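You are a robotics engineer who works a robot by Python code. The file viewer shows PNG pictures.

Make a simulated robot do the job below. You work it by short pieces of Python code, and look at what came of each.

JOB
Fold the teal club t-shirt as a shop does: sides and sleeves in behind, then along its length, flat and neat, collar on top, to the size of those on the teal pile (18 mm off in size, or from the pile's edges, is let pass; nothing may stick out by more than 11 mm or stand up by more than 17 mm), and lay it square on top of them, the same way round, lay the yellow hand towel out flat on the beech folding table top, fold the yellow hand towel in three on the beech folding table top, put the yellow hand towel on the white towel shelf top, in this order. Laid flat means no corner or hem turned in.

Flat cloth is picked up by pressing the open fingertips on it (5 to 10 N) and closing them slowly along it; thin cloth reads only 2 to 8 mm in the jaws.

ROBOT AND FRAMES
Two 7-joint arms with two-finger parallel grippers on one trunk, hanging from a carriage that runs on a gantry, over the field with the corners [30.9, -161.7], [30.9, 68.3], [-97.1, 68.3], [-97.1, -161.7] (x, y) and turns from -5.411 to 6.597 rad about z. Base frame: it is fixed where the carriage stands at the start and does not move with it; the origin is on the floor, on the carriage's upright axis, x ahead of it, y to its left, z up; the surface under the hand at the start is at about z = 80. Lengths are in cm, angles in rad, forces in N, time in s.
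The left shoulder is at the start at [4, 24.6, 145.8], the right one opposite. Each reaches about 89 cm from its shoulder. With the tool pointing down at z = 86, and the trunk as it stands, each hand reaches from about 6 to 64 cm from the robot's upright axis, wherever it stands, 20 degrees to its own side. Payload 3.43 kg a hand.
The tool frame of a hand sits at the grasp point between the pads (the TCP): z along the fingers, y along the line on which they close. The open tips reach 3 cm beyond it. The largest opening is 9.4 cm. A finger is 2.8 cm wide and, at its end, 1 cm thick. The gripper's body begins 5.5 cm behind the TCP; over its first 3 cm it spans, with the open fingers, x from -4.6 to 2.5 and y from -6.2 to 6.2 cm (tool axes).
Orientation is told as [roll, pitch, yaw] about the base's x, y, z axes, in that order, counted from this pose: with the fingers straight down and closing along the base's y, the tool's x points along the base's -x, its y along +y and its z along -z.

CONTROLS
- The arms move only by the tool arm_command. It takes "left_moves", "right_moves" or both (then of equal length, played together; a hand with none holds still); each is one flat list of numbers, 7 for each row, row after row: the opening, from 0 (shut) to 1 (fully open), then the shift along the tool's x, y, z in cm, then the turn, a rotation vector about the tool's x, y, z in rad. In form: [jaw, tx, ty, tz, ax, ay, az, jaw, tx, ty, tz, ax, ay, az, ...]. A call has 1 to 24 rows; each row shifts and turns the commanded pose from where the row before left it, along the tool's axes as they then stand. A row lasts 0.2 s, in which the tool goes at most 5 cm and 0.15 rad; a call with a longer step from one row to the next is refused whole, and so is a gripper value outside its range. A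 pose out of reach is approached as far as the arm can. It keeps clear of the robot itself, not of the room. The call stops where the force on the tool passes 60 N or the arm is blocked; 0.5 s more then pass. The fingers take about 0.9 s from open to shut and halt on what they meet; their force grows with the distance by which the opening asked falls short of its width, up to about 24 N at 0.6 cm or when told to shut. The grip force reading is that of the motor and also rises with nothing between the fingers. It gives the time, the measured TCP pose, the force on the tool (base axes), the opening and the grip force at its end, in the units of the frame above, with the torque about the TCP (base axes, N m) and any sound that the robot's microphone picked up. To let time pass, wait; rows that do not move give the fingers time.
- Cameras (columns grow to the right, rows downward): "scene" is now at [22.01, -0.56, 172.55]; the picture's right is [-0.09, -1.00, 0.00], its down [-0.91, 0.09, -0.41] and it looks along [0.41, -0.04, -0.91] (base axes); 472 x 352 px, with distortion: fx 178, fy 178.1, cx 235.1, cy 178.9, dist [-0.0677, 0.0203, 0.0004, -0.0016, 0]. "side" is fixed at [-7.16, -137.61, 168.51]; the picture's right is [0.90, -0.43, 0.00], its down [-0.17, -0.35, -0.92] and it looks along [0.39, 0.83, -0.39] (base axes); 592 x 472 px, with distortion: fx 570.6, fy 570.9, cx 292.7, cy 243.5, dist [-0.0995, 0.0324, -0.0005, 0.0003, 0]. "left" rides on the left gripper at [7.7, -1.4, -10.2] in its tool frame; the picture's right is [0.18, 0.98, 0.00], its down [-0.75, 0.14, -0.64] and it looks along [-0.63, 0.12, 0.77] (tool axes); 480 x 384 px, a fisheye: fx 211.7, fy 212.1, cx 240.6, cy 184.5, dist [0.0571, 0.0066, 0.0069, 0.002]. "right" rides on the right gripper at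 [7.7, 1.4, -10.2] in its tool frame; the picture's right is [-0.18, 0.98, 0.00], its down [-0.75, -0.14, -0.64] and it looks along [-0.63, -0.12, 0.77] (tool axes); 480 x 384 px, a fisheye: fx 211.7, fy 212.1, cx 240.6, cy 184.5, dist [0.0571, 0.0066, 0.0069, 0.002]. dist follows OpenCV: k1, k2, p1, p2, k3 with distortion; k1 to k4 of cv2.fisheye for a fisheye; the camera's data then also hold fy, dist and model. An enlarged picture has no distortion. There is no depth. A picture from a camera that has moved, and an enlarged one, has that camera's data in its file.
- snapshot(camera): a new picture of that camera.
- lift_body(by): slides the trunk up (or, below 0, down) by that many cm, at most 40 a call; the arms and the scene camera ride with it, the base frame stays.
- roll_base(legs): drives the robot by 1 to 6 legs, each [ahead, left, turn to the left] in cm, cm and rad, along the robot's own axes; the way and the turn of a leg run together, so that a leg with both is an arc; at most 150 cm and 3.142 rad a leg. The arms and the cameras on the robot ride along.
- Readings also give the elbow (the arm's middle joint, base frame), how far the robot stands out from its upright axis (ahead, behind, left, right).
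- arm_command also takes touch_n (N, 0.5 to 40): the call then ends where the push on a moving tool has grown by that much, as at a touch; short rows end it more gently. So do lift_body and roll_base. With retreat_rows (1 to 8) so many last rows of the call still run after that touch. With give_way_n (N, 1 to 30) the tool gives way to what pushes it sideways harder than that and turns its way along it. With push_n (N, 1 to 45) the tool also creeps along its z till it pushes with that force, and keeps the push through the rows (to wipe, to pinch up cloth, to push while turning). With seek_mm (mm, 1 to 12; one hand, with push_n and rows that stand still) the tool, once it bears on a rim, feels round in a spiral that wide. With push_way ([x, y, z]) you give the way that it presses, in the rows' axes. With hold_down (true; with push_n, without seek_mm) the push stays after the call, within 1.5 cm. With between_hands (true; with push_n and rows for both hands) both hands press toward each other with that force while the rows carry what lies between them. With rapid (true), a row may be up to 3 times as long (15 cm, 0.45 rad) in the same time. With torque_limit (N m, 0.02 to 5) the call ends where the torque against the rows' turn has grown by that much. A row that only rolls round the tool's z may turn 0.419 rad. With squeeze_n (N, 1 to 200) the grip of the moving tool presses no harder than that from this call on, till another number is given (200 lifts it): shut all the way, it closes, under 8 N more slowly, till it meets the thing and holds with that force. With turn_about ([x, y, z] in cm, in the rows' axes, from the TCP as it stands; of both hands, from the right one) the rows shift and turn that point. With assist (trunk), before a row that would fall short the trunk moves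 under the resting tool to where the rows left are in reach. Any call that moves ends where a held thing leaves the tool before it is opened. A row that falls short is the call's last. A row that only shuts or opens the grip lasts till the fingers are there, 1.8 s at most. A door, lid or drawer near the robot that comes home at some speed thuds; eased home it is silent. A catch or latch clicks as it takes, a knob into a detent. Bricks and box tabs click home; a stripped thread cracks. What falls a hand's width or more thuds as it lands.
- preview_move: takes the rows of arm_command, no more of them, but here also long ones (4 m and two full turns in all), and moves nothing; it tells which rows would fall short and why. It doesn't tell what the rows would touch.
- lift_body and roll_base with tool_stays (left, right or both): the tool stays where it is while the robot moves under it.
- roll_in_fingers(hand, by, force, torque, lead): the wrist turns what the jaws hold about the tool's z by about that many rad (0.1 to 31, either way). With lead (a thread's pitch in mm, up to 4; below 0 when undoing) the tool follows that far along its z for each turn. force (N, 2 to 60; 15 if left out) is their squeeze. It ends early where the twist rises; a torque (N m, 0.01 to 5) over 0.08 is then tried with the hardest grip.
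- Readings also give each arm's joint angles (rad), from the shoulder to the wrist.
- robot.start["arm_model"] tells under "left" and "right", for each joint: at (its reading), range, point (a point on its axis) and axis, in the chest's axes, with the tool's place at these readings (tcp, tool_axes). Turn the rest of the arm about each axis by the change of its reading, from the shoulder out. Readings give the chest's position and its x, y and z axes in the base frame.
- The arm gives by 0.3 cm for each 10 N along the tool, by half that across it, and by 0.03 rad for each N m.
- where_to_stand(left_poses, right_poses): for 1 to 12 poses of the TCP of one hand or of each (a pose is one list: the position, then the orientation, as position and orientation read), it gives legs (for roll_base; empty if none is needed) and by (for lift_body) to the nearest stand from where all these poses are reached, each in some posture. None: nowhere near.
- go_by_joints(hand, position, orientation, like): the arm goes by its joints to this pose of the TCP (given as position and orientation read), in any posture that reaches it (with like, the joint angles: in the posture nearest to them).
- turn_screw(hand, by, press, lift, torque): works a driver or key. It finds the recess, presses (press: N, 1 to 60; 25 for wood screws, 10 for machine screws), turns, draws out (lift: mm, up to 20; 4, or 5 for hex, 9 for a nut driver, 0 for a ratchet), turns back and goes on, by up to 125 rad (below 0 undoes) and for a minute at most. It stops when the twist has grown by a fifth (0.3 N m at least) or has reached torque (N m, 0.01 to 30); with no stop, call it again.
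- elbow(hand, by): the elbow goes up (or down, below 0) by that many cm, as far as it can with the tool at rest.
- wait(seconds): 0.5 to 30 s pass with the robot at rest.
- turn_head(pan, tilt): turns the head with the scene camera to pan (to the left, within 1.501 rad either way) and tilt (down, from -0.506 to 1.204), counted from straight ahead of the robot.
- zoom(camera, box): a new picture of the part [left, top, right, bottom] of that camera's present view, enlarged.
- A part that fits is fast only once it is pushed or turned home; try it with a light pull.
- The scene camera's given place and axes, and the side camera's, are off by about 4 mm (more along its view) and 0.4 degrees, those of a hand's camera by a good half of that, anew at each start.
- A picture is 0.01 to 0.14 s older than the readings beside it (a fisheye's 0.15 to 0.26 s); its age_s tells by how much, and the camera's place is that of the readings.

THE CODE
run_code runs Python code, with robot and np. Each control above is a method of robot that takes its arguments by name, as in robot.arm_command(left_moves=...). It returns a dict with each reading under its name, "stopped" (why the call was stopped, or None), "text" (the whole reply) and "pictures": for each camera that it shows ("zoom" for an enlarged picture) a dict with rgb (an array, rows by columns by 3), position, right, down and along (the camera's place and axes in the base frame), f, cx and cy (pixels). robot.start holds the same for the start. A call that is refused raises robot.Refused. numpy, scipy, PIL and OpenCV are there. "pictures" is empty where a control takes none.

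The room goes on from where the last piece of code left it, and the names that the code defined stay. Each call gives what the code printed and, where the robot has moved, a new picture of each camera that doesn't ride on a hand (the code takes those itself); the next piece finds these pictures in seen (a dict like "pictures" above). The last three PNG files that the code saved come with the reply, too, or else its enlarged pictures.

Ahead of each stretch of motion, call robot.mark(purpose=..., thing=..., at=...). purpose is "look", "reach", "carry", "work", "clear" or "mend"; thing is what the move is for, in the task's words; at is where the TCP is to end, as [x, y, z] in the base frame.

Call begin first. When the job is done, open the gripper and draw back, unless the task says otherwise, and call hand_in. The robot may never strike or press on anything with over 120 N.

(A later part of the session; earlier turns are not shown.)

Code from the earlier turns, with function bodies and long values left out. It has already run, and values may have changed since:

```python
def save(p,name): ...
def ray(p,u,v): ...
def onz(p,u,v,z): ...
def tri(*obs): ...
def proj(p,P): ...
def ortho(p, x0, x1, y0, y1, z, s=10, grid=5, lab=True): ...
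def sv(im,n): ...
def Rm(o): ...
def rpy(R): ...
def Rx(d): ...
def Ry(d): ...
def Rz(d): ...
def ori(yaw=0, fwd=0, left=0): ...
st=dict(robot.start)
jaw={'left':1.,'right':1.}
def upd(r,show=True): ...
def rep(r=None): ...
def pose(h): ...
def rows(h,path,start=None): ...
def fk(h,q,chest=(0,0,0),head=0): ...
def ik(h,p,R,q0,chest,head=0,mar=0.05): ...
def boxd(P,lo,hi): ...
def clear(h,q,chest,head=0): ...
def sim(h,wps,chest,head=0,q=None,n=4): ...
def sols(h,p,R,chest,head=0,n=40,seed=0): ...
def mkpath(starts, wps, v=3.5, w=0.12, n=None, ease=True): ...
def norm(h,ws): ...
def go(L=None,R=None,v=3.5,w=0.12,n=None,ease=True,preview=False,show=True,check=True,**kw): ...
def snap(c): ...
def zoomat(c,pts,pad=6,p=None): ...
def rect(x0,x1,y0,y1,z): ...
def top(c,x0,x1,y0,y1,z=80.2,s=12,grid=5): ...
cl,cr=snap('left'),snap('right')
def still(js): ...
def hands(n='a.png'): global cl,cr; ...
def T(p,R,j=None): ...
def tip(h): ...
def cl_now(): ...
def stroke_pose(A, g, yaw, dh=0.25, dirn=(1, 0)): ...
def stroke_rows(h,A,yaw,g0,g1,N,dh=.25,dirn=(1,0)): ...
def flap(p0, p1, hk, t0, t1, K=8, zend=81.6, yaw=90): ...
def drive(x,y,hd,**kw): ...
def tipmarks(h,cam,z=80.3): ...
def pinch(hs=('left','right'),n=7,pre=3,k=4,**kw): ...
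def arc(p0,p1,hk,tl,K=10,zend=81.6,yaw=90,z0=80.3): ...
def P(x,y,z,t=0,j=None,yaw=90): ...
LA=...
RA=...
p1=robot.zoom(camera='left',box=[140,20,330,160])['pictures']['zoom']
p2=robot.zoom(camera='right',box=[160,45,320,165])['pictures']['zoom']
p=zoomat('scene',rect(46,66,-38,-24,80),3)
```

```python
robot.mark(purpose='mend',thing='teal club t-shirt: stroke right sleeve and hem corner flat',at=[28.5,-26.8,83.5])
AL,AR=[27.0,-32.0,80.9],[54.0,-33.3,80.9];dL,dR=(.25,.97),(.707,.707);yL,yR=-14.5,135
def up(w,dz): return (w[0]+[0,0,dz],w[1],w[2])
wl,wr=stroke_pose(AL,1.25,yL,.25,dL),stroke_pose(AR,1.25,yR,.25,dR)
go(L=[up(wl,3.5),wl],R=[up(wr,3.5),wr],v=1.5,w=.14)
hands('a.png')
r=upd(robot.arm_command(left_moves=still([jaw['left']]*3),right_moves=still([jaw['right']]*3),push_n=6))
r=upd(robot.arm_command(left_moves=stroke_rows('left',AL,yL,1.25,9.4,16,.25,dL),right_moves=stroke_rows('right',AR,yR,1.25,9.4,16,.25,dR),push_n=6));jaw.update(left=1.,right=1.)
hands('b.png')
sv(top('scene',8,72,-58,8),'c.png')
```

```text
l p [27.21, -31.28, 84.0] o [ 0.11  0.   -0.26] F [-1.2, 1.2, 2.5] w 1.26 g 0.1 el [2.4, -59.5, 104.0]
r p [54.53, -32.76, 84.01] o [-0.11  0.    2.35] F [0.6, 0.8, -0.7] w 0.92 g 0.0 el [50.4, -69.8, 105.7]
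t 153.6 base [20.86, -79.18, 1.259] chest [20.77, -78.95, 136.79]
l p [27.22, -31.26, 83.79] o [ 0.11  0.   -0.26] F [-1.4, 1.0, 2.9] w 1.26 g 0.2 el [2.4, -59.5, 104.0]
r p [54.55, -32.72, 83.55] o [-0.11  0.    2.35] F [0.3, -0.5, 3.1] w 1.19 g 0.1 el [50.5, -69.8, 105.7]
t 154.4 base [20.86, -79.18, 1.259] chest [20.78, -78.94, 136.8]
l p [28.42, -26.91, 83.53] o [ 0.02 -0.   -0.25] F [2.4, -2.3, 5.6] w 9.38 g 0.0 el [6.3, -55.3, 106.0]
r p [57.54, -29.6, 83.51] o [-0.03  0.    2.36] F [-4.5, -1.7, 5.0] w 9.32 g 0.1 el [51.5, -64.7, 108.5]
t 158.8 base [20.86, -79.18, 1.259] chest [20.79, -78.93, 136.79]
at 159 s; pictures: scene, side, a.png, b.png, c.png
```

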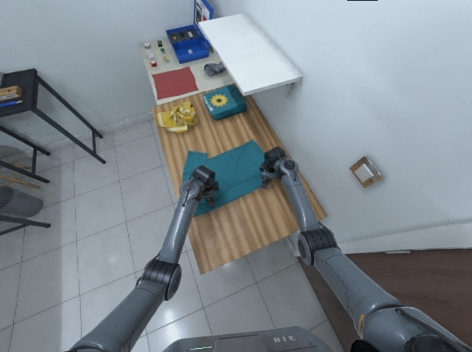

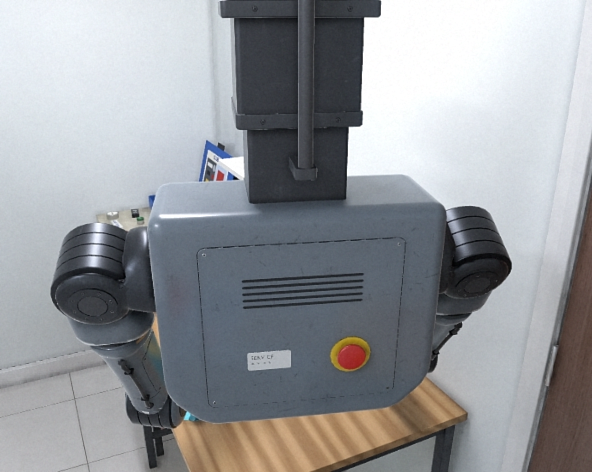

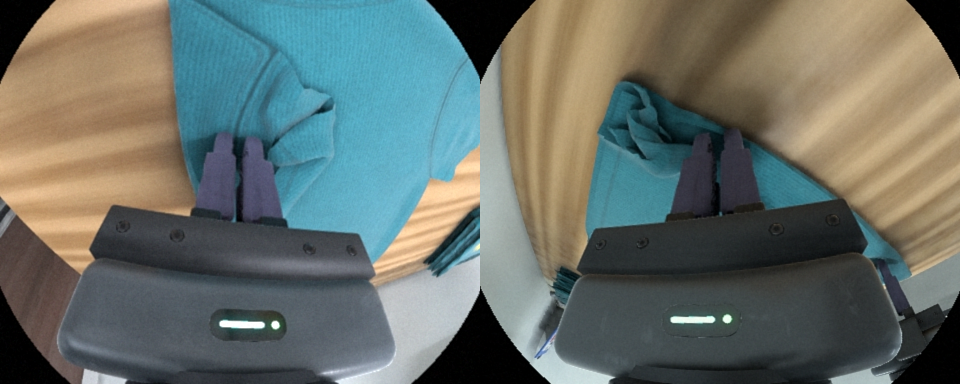

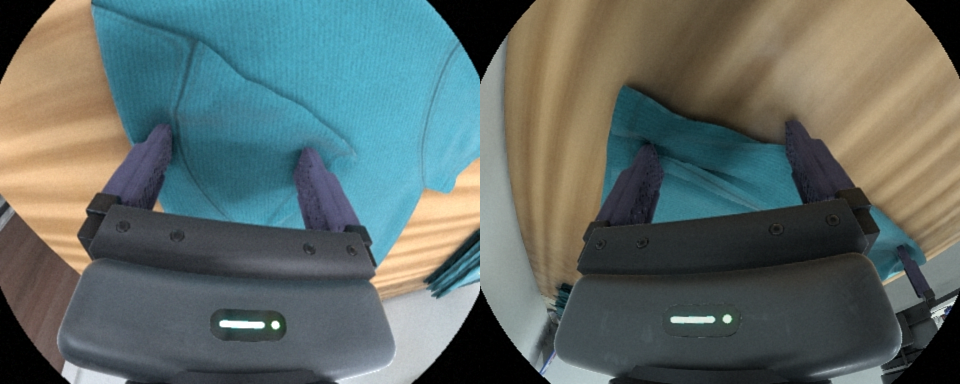

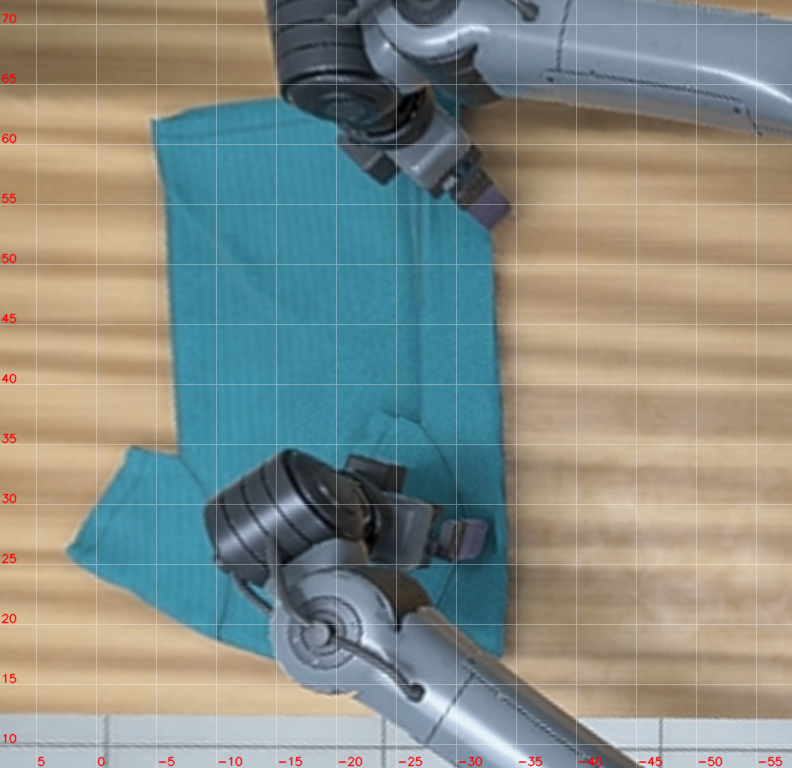

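```python
robot.mark(purpose='clear',thing='teal club t-shirt right side',at=[24,-22,89])
go(L=[([28.4,-26.9,86],),([24,-21,88.5],ori(0),.35)],R=[([57.5,-29.6,86],),([57.5,-29,88],ori(180),.35)],v=2,w=.12)
cl_now()
hands()
sv(top('scene',8,72,-46,8,80.4,14),'c.png')
sv(np.hstack([ortho(cl,10,44,-42,-10,80.6,18,2),ortho(cr,34,68,-42,-10,80.6,18,2)]),'b.png')
```

```text
l p [23.91, -21.07, 88.35] o [ 0.    0.   -0.01] F [-0.5, -0.7, 0.7] w 3.3 g 0.1 el [6.4, -52.5, 107.3]
r p [57.69, -29.04, 87.73] o [0.01 0.   3.14] F [1.1, 1.2, 0.8] w 3.3 g 0.0 el [52.3, -62.6, 110.2]
t 161.2 base [20.86, -79.18, 1.259] chest [20.77, -78.94, 136.79]
left clear shelf,wall,table (25.0, 45.9, 12.5) [0.426, -0.075, -0.106, 1.225, -0.337, -1.658, -0.806]
right clear shelf,wall,table (15.6, 7.5, 11.8) [0.581, 0.01, 0.01, 0.979, -0.81, -1.569, -1.082]
at 161 s; pictures: scene, side, a.png, c.png, b.png
```

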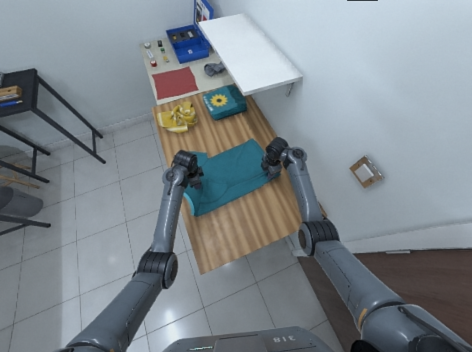

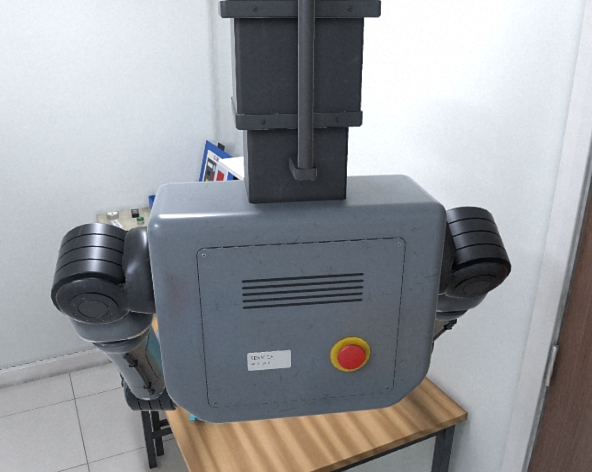

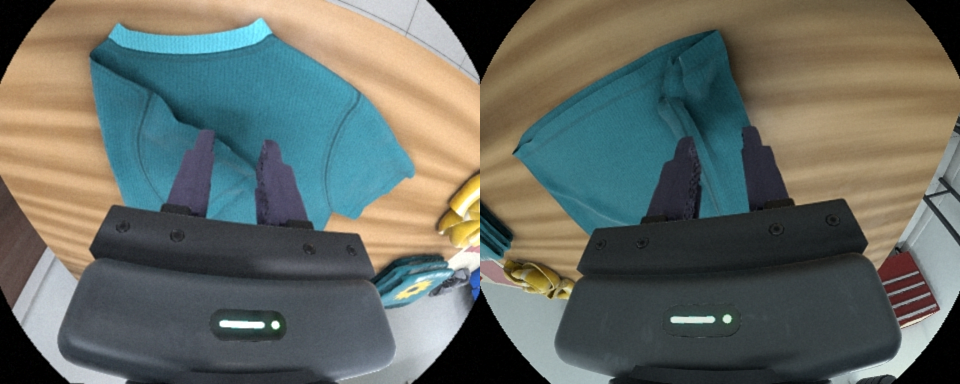

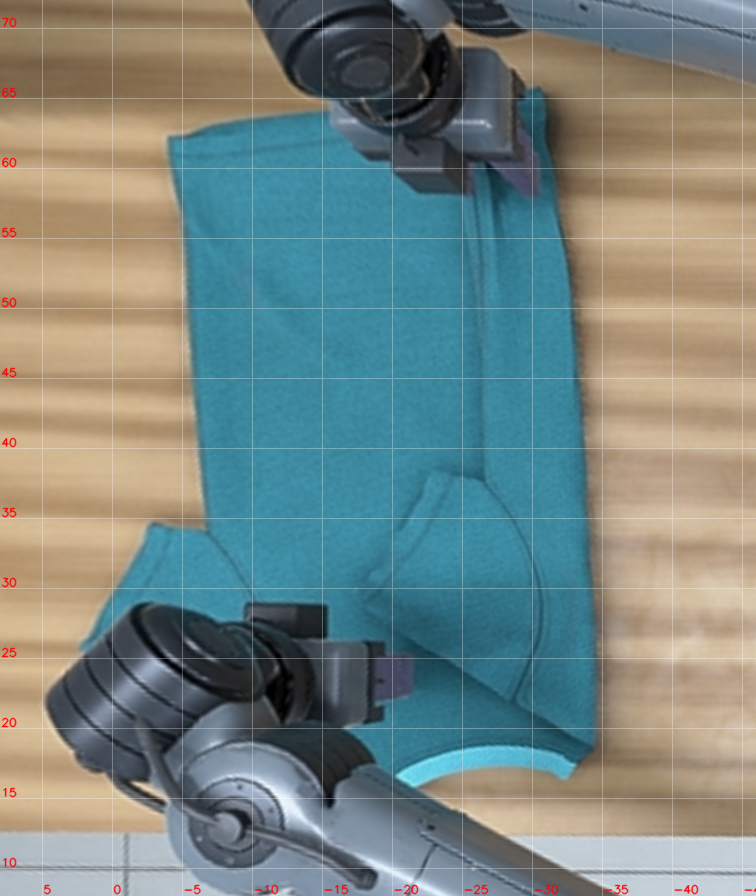

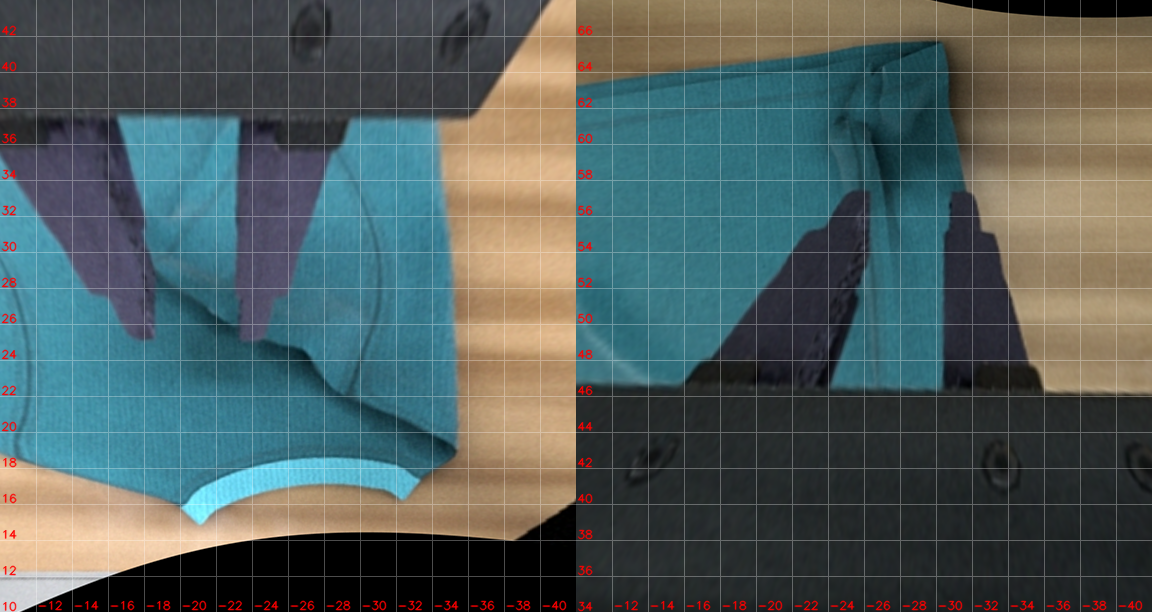

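```python
p2=robot.zoom(camera='right',box=[140,20,300,150])['pictures']['zoom'];save(p2,'a.png')
sv(ortho(p2,54,68,-34,-20,80.9,40,1),'b.png')
```

```text
at 161 s; pictures: a.png, b.png
```

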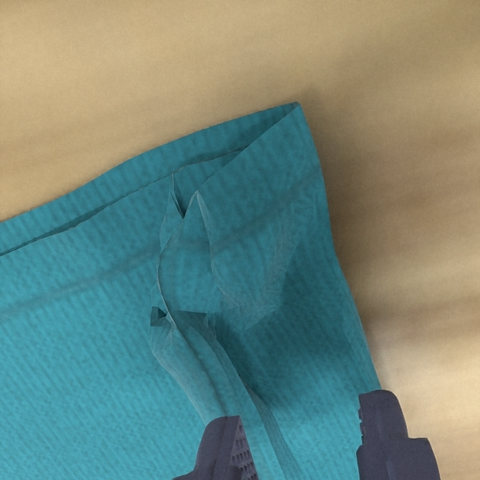

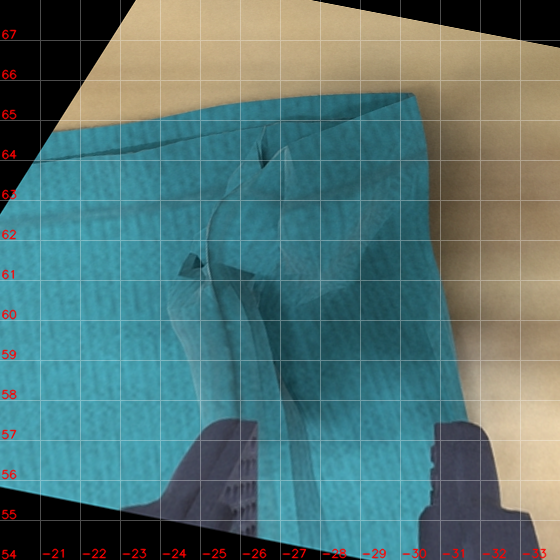

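```python
robot.mark(purpose='mend',thing='teal club t-shirt: stroke right hem corner flat',at=[61,-25.5,83.5])
AR=[60.6,-29.8,80.9];dR=(.05,1);yR=177
wr=stroke_pose(AR,1.3,yR,.38,dR)
go(R=[up(wr,2.5),wr],v=1.5,show=False)
r=upd(robot.arm_command(right_moves=still([jaw['right']]*5),push_n=9))
r=upd(robot.arm_command(right_moves=stroke_rows('right',AR,yR,1.3,8.4,14,.38,dR),push_n=9));jaw.update(right=8.4/9.4)
robot.mark(purpose='clear',thing='teal club t-shirt right hem corner',at=[58,-26,87.5])
p,_=pose('right')
go(R=[(p+[0,0,2],),([57,-26,87.3],ori(180),.32)],v=1.6)
hands()
p2=robot.zoom(camera='right',box=[140,20,340,170])['pictures']['zoom'];save(p2,'b.png')
sv(top('scene',8,72,-46,8,80.4,14),'c.png')
```

```text
l p [23.95, -21.07, 88.33] o [ 0.    0.   -0.01] F [-1.1, 0.0, 1.1] w 3.3 g 0.1 el [6.4, -52.5, 107.4]
r p [60.7, -28.92, 83.54] o [-0.17 -0.    3.09] F [0.1, -1.1, 8.0] w 1.29 g 0.0 el [55.1, -65.9, 108.9]
t 164.0 base [20.86, -79.18, 1.259] chest [20.79, -78.95, 136.8]
l p [23.95, -21.07, 88.34] o [ 0.    0.   -0.01] F [-1.3, 0.6, 1.3] w 3.3 g 0.1 el [6.4, -52.5, 107.29]
r p [60.95, -25.02, 83.54] o [-0.04 -0.    3.09] F [0.4, -1.7, 8.7] w 8.43 g 1.1 el [55.2, -58.2, 115.3]
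t 167.7 base [20.86, -79.18, 1.259] chest [20.8, -78.94, 136.79]
l p [23.92, -21.1, 88.34] o [ 0.    0.   -0.01] F [-1.4, 0.5, 0.7] w 3.3 g 0.1 el [6.4, -52.5, 107.29]
r p [56.88, -26.09, 86.86] o [-0.01 -0.   -3.14] F [1.1, 1.0, 0.2] w 3.03 g 0.1 el [53.3, -60.1, 112.6]
t 169.5 base [20.86, -79.18, 1.259] chest [20.77, -78.96, 136.79]
at 170 s; pictures: scene, side, a.png, b.png, c.png
```

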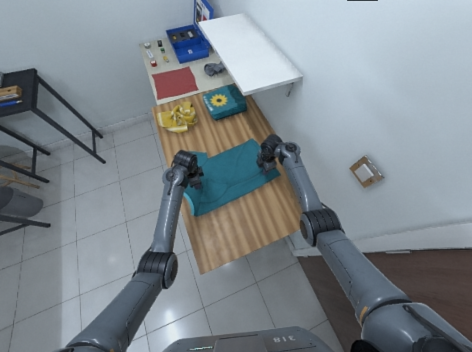

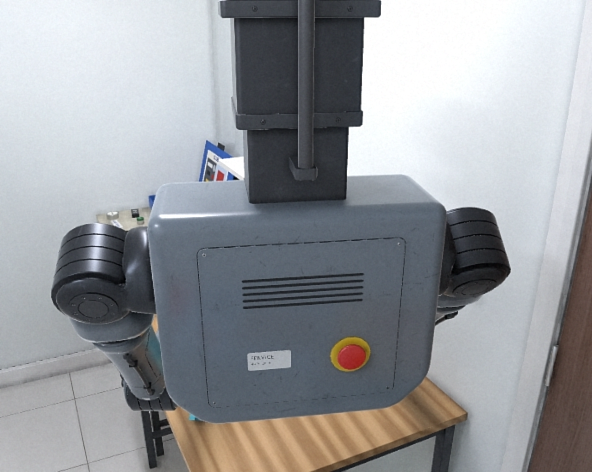

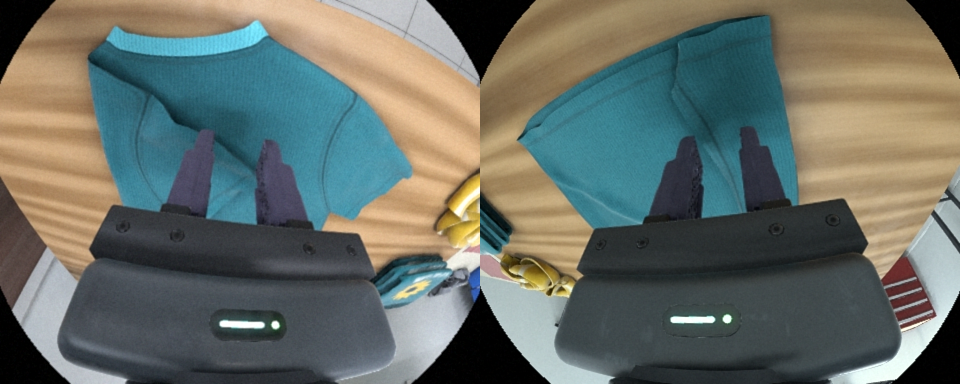

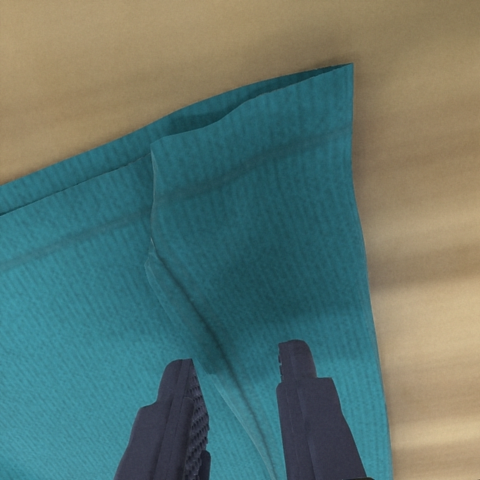

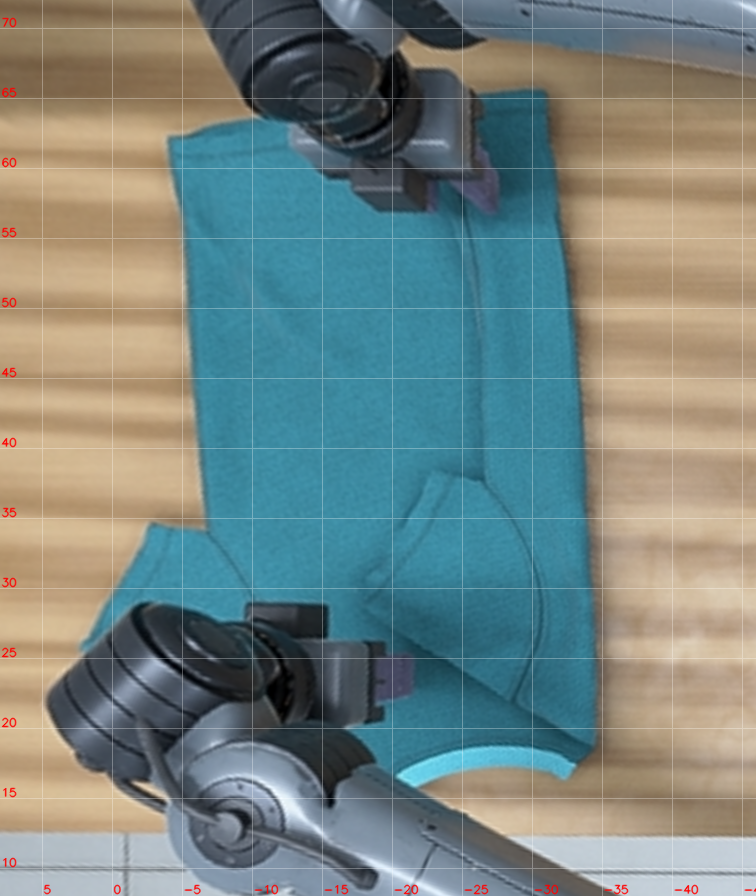

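```python
hd=st['robot x, y, heading'][2]
cc=[clear('right',st['right_joint angles'],(22.3,y,136.8),hd) for y in(-65,-60,-57,-55)];print(cc)
assert min(c[0] for c in cc)>2.5 and min(c[1] for c in cc)>3
robot.mark(purpose='reach',thing='teal club t-shirt: left sleeve and hem corner',at=[26,0,84])
r=drive(22.3,-57.5,hd);cl_now()
hands()
sv(np.hstack([ortho(cl,16,40,-12,8,80.3,25,2),ortho(cr,46,70,-16,4,80.3,25,2)]),'b.png')
sv(top('scene',8,72,-46,8,80.4,14),'c.png')
print(tipmarks('left',cl),tipmarks('right',cr))
```

```text
[(6.5, 6.7, 11.0), (5.8, 6.7, 11.0), (5.3, 6.7, 11.0), (4.8, 6.7, 11.0)]
l p [25.47, 0.09, 88.36] o [ 0.    0.   -0.01] F [-2.5, 0.4, -0.2] w 3.3 g 0.0 el [7.9, -31.3, 107.3]
r p [58.42, -4.93, 86.88] o [-0.01 -0.   -3.14] F [0.4, 1.9, -1.4] w 3.03 g 0.1 el [54.8, -38.89, 112.7]
t 171.5 base [22.12, -57.86, 1.255] chest [22.23, -57.78, 136.79]
left clear shelf,wall,table (21.6, 44.1, 12.5) [0.426, -0.075, -0.108, 1.225, -0.337, -1.658, -0.806]
right clear shelf,wall,table (5.5, 6.5, 11.0) [0.689, 0.028, -0.108, 0.791, -0.737, -1.431, -1.084]
[[26.39, -1.6], [26.45, 2.96]] [[58.08, -2.55], [58.1, -6.41]]
at 171 s; pictures: scene, side, a.png, b.png, c.png
```

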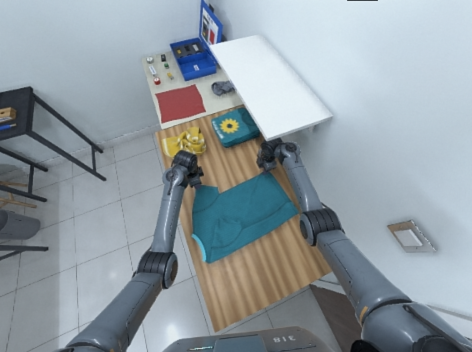

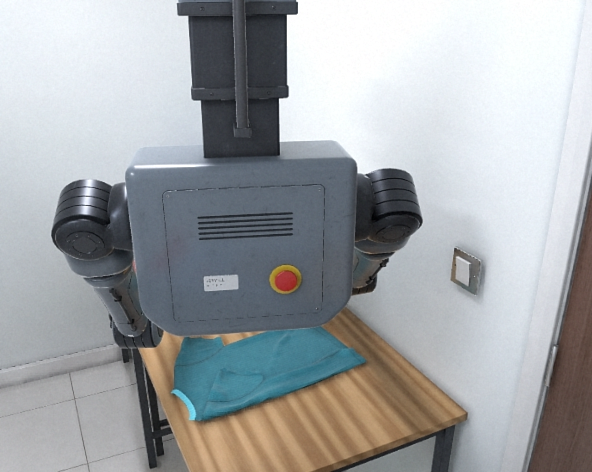

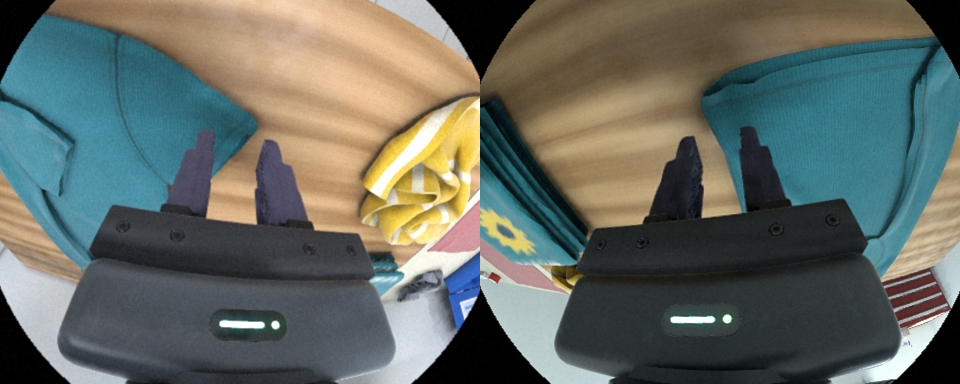

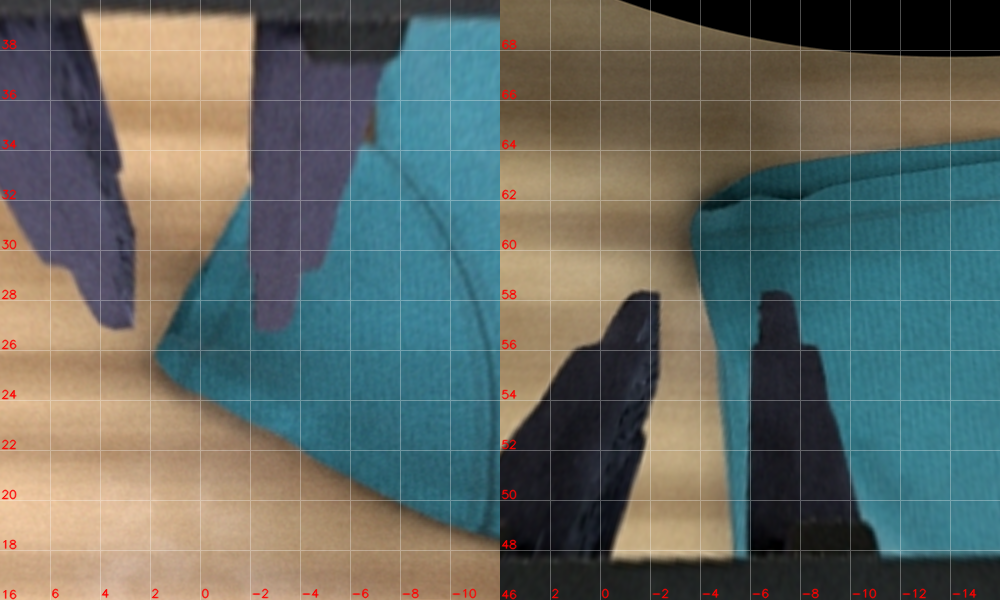

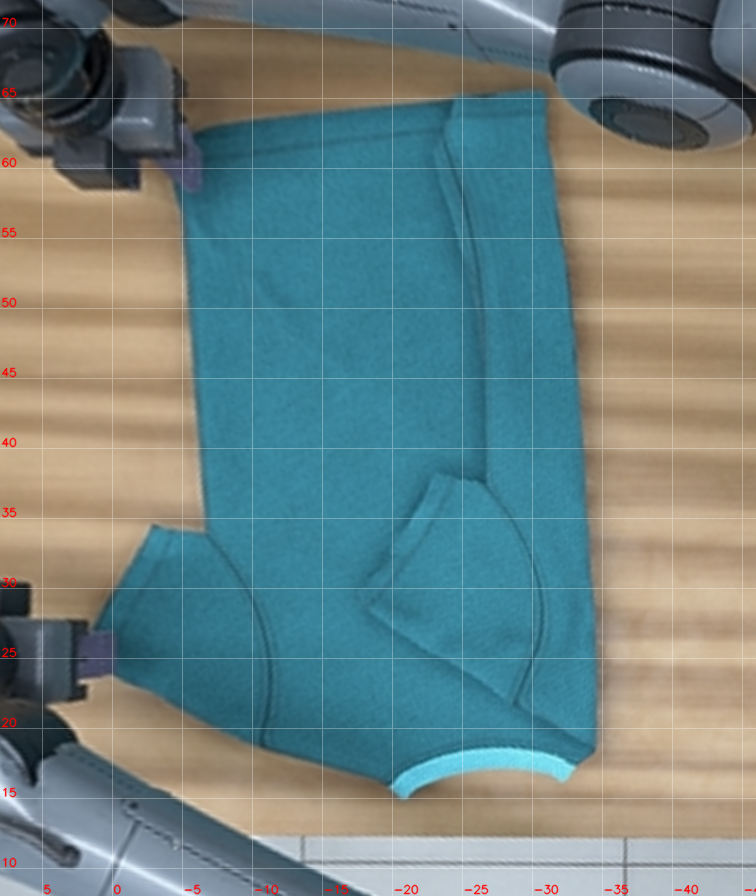

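```python
go(L=[([26.6,-0.7,83.55],ori(6),.31)],R=[T([59.5,-5.2,80.4],Rz(6)@ori(180,0,-3.5),.3)],v=1.4)
r=upd(robot.arm_command(left_moves=still([.31,.31,.31,.25,.19,.135,0,0,0]),right_moves=still([.3,.3,.3,.245,.19,.135,0,0,0]),push_n=8));jaw.update(left=0.,right=0.)
p1=robot.zoom(camera='left',box=[150,60,330,210])['pictures']['zoom'];p2=robot.zoom(camera='right',box=[150,60,330,210])['pictures']['zoom']
sv(np.hstack([p1['rgb'],p2['rgb']]),'a.png')
sv(top('scene',8,72,-46,8,80.4,14),'c.png')
```

```text
l p [26.64, -0.66, 83.52] o [0.  0.  0.1] F [-1.7, 0.5, 0.4] w 2.89 g 0.1 el [7.9, -31.0, 107.5]
r p [59.52, -4.96, 83.43] o [ 0.06  0.   -3.04] F [0.7, 1.5, -0.6] w 2.72 g 0.0 el [55.5, -36.0, 116.0]
t 173.5 base [22.13, -57.81, 1.255] chest [22.24, -57.74, 136.79]
l p [26.72, -0.42, 83.25] o [0.  0.  0.1] F [-1.4, -0.4, 9.2] w 0.31 g 4.6 el [7.9, -30.9, 107.6]
r p [59.53, -4.79, 83.21] o [ 0.06  0.   -3.03] F [0.3, -0.5, 8.4] w 0.37 g 5.4 el [55.4, -35.8, 116.2]
t 181.7 base [22.13, -57.81, 1.255] chest [22.25, -57.68, 136.8]
at 182 s; pictures: scene, side, a.png, c.png
```

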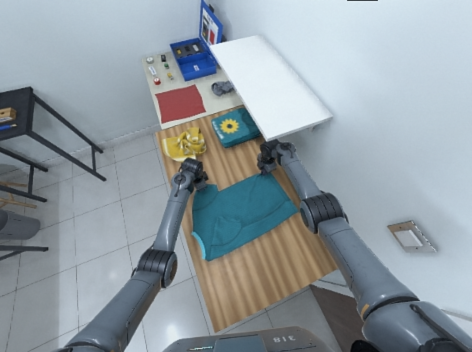

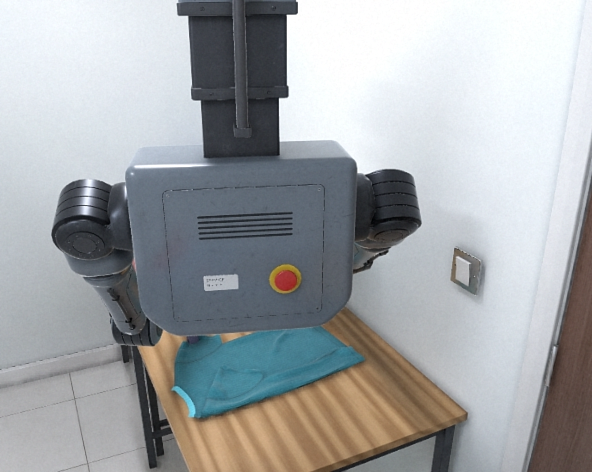

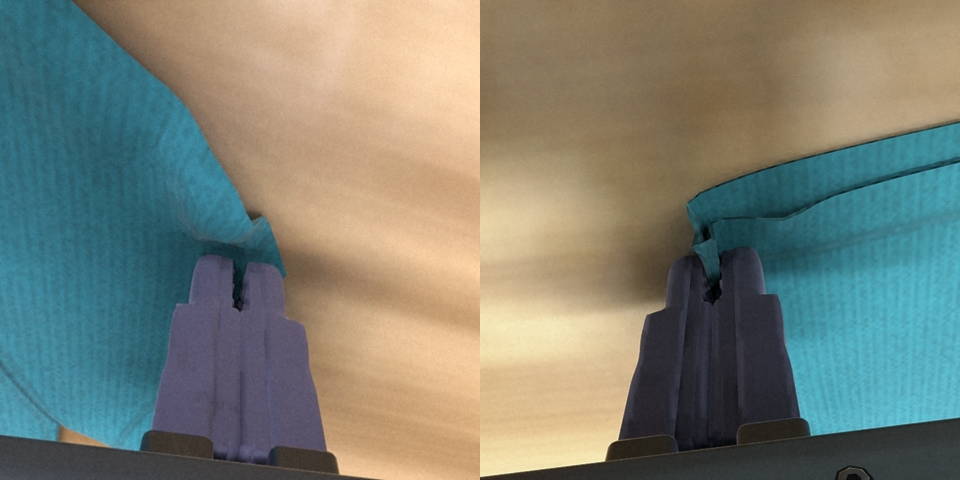

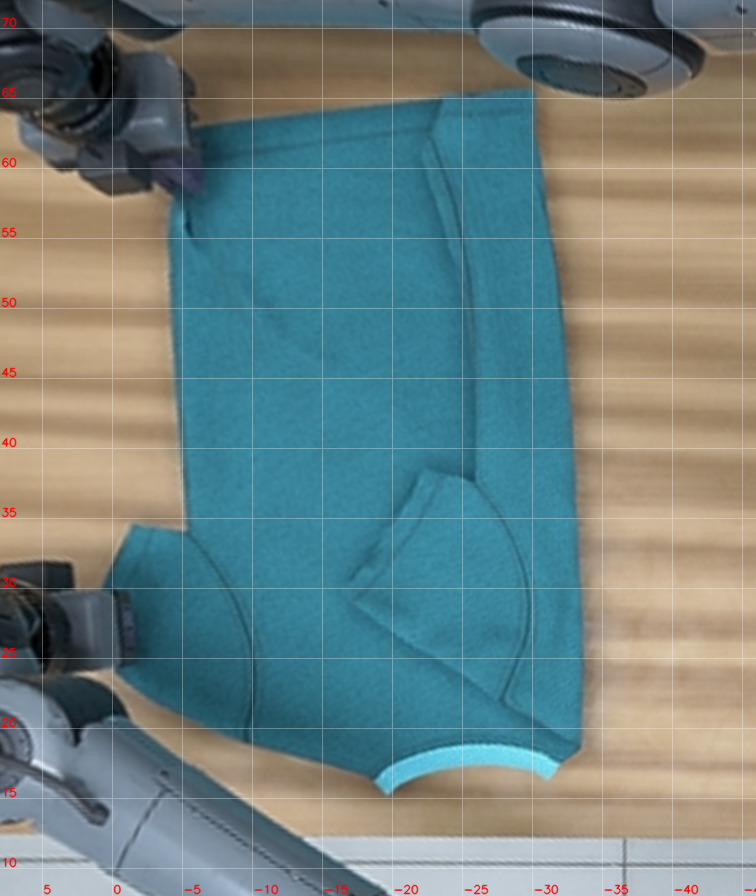

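```python
O=np.array([15.8,-25.5]);ANG=5.7
def W(u,v,z): a=np.radians(ANG);return [O[0]+u*np.cos(a)-v*np.sin(a),O[1]+u*np.sin(a)+v*np.cos(a),z]
def UV(p): a=np.radians(ANG);d=np.array(p[:2])-O;return np.array([d[0]*np.cos(a)+d[1]*np.sin(a),-d[0]*np.sin(a)+d[1]*np.cos(a)]).round(2)
def PW(u,v,z,yaw,t,j=None): return T(W(u,v,z),Rz(ANG)@ori(yaw,0,t),j)
print(UV(tip('left')),UV(tip('right')))
LA=[PW(13.3,21.3,83,0,4),PW(13.3,16.5,87,0,14),PW(13.3,11,89,0,27),PW(13.3,6.3,86.8,0,37),PW(13.3,2.5,84.3,0,43),PW(13.3,-0.6,82.5,0,46)]
RA=[PW(45.5,15.2,81.8,180,3),PW(45.5,13,83.5,180,14),PW(45.5,10.5,84.4,180,27),PW(45.5,8.5,83.6,180,37),PW(45.5,6.9,82.8,180,43),PW(45.5,5.7,82.1,180,46)]
robot.mark(purpose='work',thing='teal club t-shirt: fold left side and sleeve in behind',at=list(LA[-1][0].round(1)))
q=sim('right',RA,st['chest position'],st['robot x, y, heading'][2],n=1)
go(L=LA,R=RA,v=1.8,w=.07)
cl_now()
hands()
sv(top('scene',8,72,-46,8,80.4,14),'c.png')
sv(np.hstack([ortho(cl,10,44,-36,-8,80.6,18,2),ortho(cr,34,68,-36,-8,80.6,18,2)]),'b.png')
```

```text
[13.35 23.88] [45.58 16.09]
r [59.6 -6.  84.8] err 0.0/0.0 q [ 0.65  0.07 -0.15  0.81 -0.77 -1.33 -1.15] el [ 56. -40. 112.] clr shelf,wall,table [7.3 5.6 8.8]
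r [59.9 -8.8 86.4] err 0.0/0.0 q [ 0.42  0.12 -0.06  1.19 -0.89 -1.28 -1.07] el [ 56. -47. 107.] clr shelf,wall,table [7.6 5.1 9.4]
r [ 60.2 -11.9  87.1] err 0.0/0.0 q [ 0.21  0.21 -0.06  1.48 -0.84 -1.05 -1.06] el [ 57. -54. 105.] clr shelf,wall,table [11.2  4.6  8.6]
r [ 60.4 -14.3  86. ] err 0.0/0.0 q [ 0.04  0.29 -0.09  1.59 -0.66 -0.81 -1.14] el [ 57. -60. 104.] clr shelf,wall,table [16.7  4.2  6.2]
r [ 60.6 -16.2  85. ] err 0.0/0.0 q [-0.06  0.34 -0.1   1.62 -0.55 -0.64 -1.19] el [ 58. -64. 105.] clr shelf,wall,table [20.6  4.   4.3]
r [ 60.7 -17.5  84.2] err 0.0/0.0 q [-0.11  0.37 -0.12  1.63 -0.49 -0.54 -1.2 ] el [ 58. -66. 105.] clr shelf,wall,table [23.1  3.8  3.1]
l p [29.29, -27.16, 84.18] o [0.8 0.  0.1] F [-3.1, 2.4, 1.2] w 0.31 g 4.1 el [1.5, -24.2, 111.1]
r p [60.63, -17.71, 83.8] o [-0.8  -0.   -3.05] F [0.8, -0.3, -0.5] w 0.31 g 3.7 el [57.1, -65.6, 104.6]
t 186.1 base [22.13, -57.81, 1.255] chest [22.24, -57.75, 136.79]
left clear shelf,wall,table (33.9, 39.1, 3.1) [0.735, 0.244, -1.972, 1.728, -0.014, -1.782, 0.719]
right clear shelf,wall,table (23.6, 3.7, 2.7) [-0.12, 0.335, -0.08, 1.623, -0.504, -0.55, -1.239]
at 186 s; pictures: scene, side, a.png, c.png, b.png
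```

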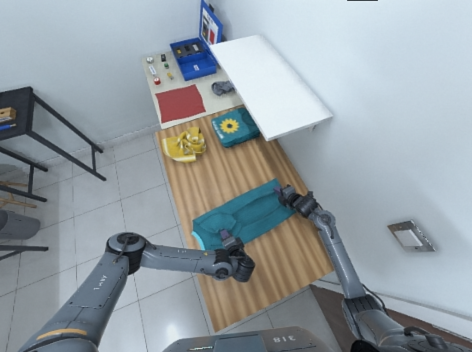

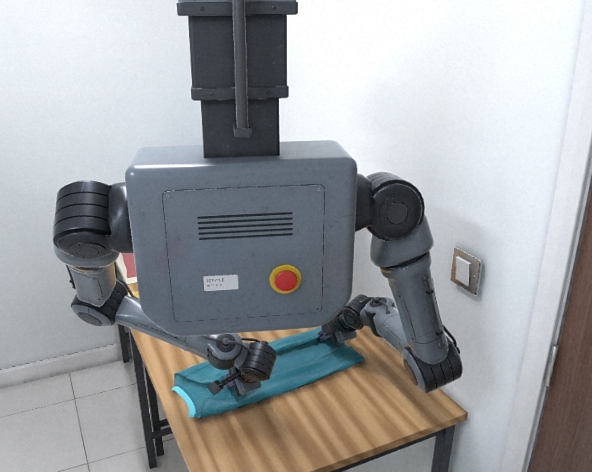

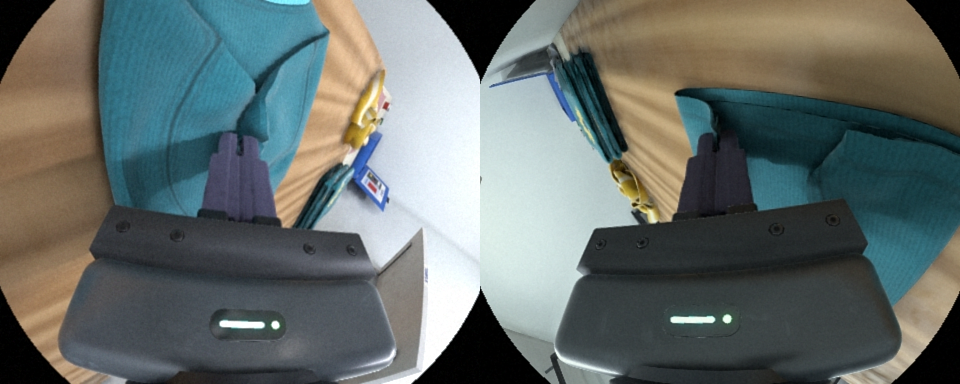

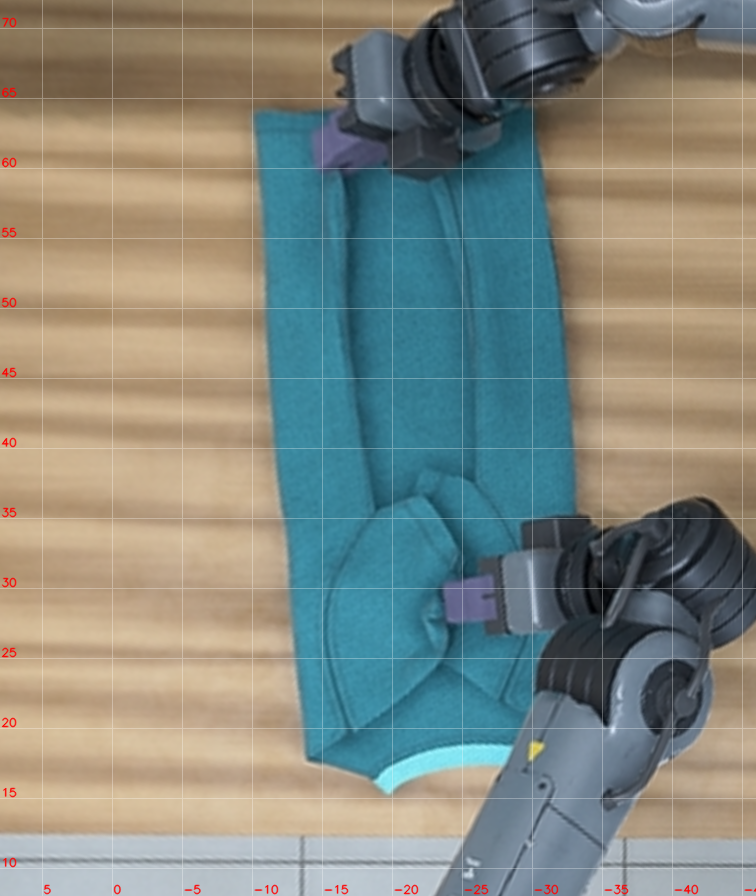

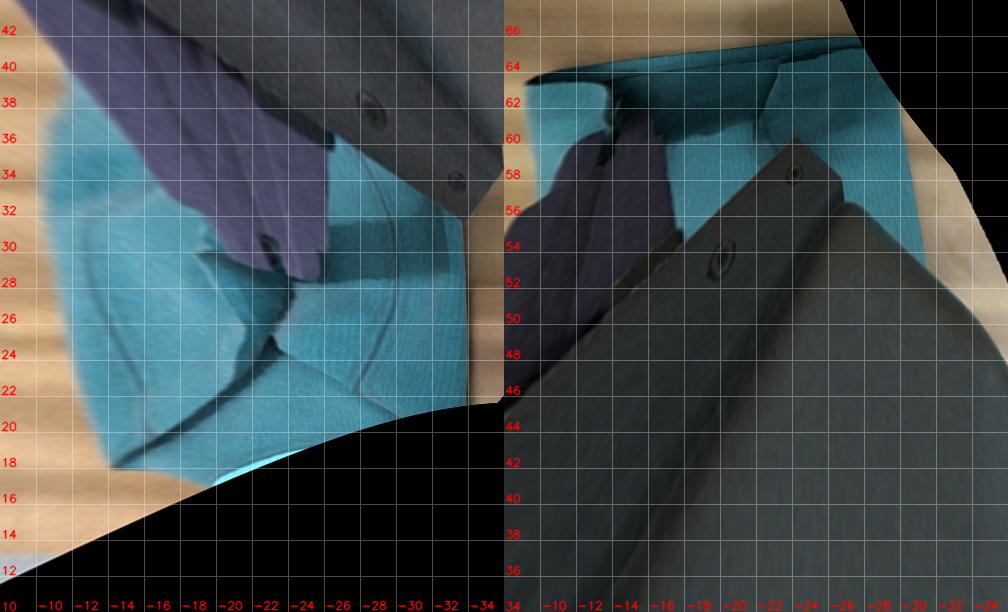

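```python
go(L=[PW(12.7,-3.0,82.4,0,46)],R=[PW(45.8,3.4,82.0,180,46)],v=.7)
cl_now()
hands()
sv(top('scene',8,72,-46,8,80.7,14),'c.png')
```

```text
l p [28.92, -29.42, 84.43] o [0.8 0.  0.1] F [-2.4, 1.9, 0.7] w 0.31 g 4.1 el [1.9, -24.6, 110.7]
r p [61.3, -19.69, 84.11] o [-0.8  -0.   -3.05] F [-0.2, -0.6, -1.2] w 0.31 g 3.5 el [57.4, -67.4, 105.0]
t 187.8 base [22.13, -57.81, 1.255] chest [22.24, -57.74, 136.79]
left clear shelf,wall,table (35.2, 39.5, 3.3) [0.723, 0.227, -2.004, 1.752, -0.009, -1.829, 0.749]
right clear shelf,wall,table (24.4, 3.1, 3.0) [-0.175, 0.363, -0.052, 1.672, -0.525, -0.538, -1.215]
at 188 s; pictures: scene, side, a.png, c.png
```

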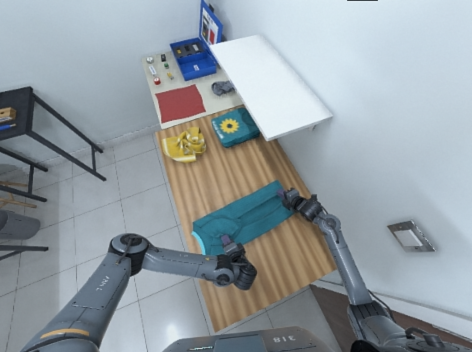

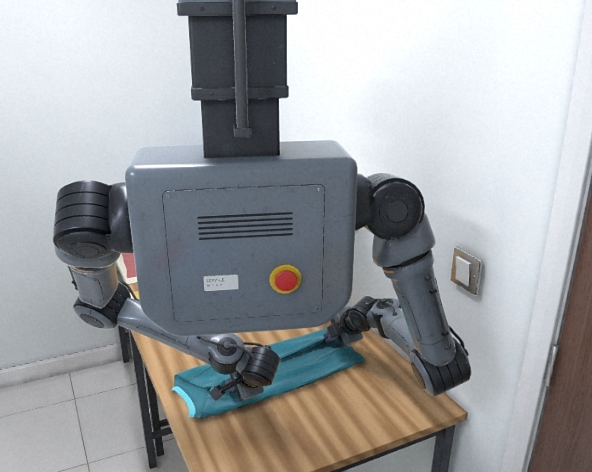

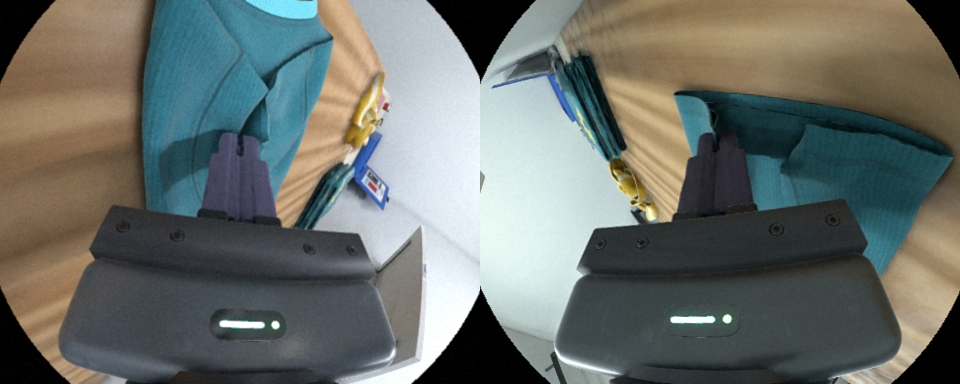

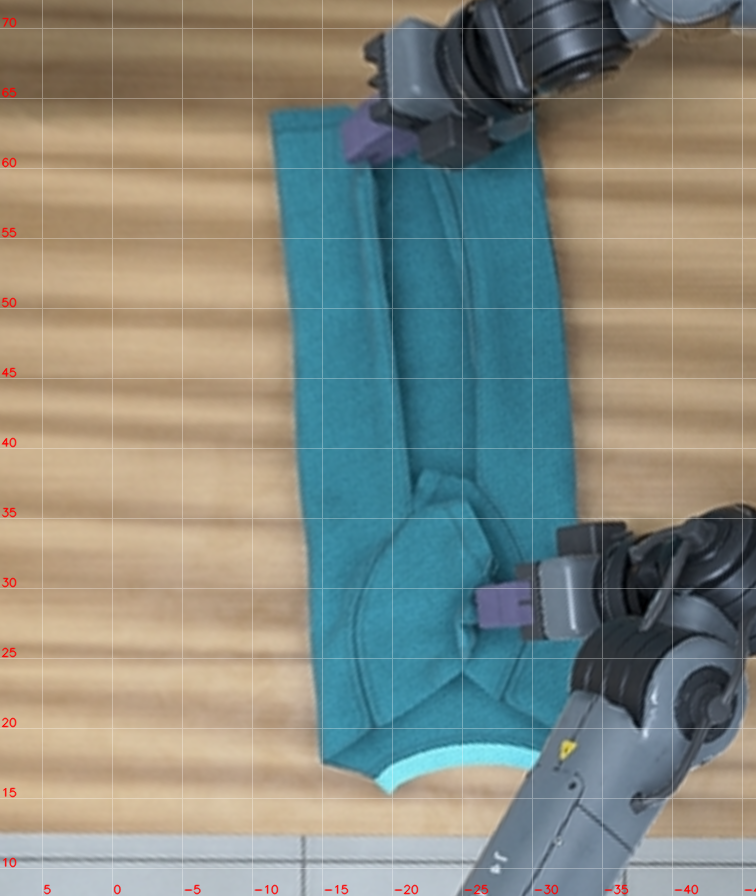

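```python
robot.mark(purpose='clear',thing='teal club t-shirt left side',at=[29,-33,89])
go(L=[PW(12.7,-3.2,82.9,0,46,.24)],R=[PW(45.8,3.2,82.3,180,46,.24)],n=3,show=False)
go(L=[PW(12.7,-5.5,83.8,0,42,.28),PW(12.0,-7.5,87,0,25,.3)],R=[PW(45.3,1,83.2,180,42,.28),PW(43,-3,86.5,180,25,.3)],v=1.5,w=.08)
cl_now()
hands()
sv(top('scene',8,72,-46,8,80.7,14),'c.png')
p=zoomat('side',rect(14,66,-35,-10,80),3);save(p,'b.png')
```

```text
l p [28.55, -33.0, 89.8] o [ 0.43 -0.    0.1 ] F [-2.2, 0.4, 0.2] w 2.89 g 0.0 el [-5.5, -30.9, 107.1]
r p [58.96, -25.53, 89.15] o [-0.44  0.   -3.04] F [1.3, -0.7, 0.2] w 2.92 g 0.0 el [58.6, -65.7, 105.2]
t 191.1 base [22.13, -57.81, 1.255] chest [22.23, -57.75, 136.85]
left clear shelf,wall,table (32.4, 40.6, 11.6) [0.41, 0.393, -1.553, 2.037, 0.059, -1.81, 0.3]
right clear shelf,wall,table (19.8, 4.3, 10.9) [-0.112, 0.375, 0.021, 1.913, -1.176, -1.025, -0.646]
at 191 s; pictures: scene, side, a.png, c.png, b.png
```

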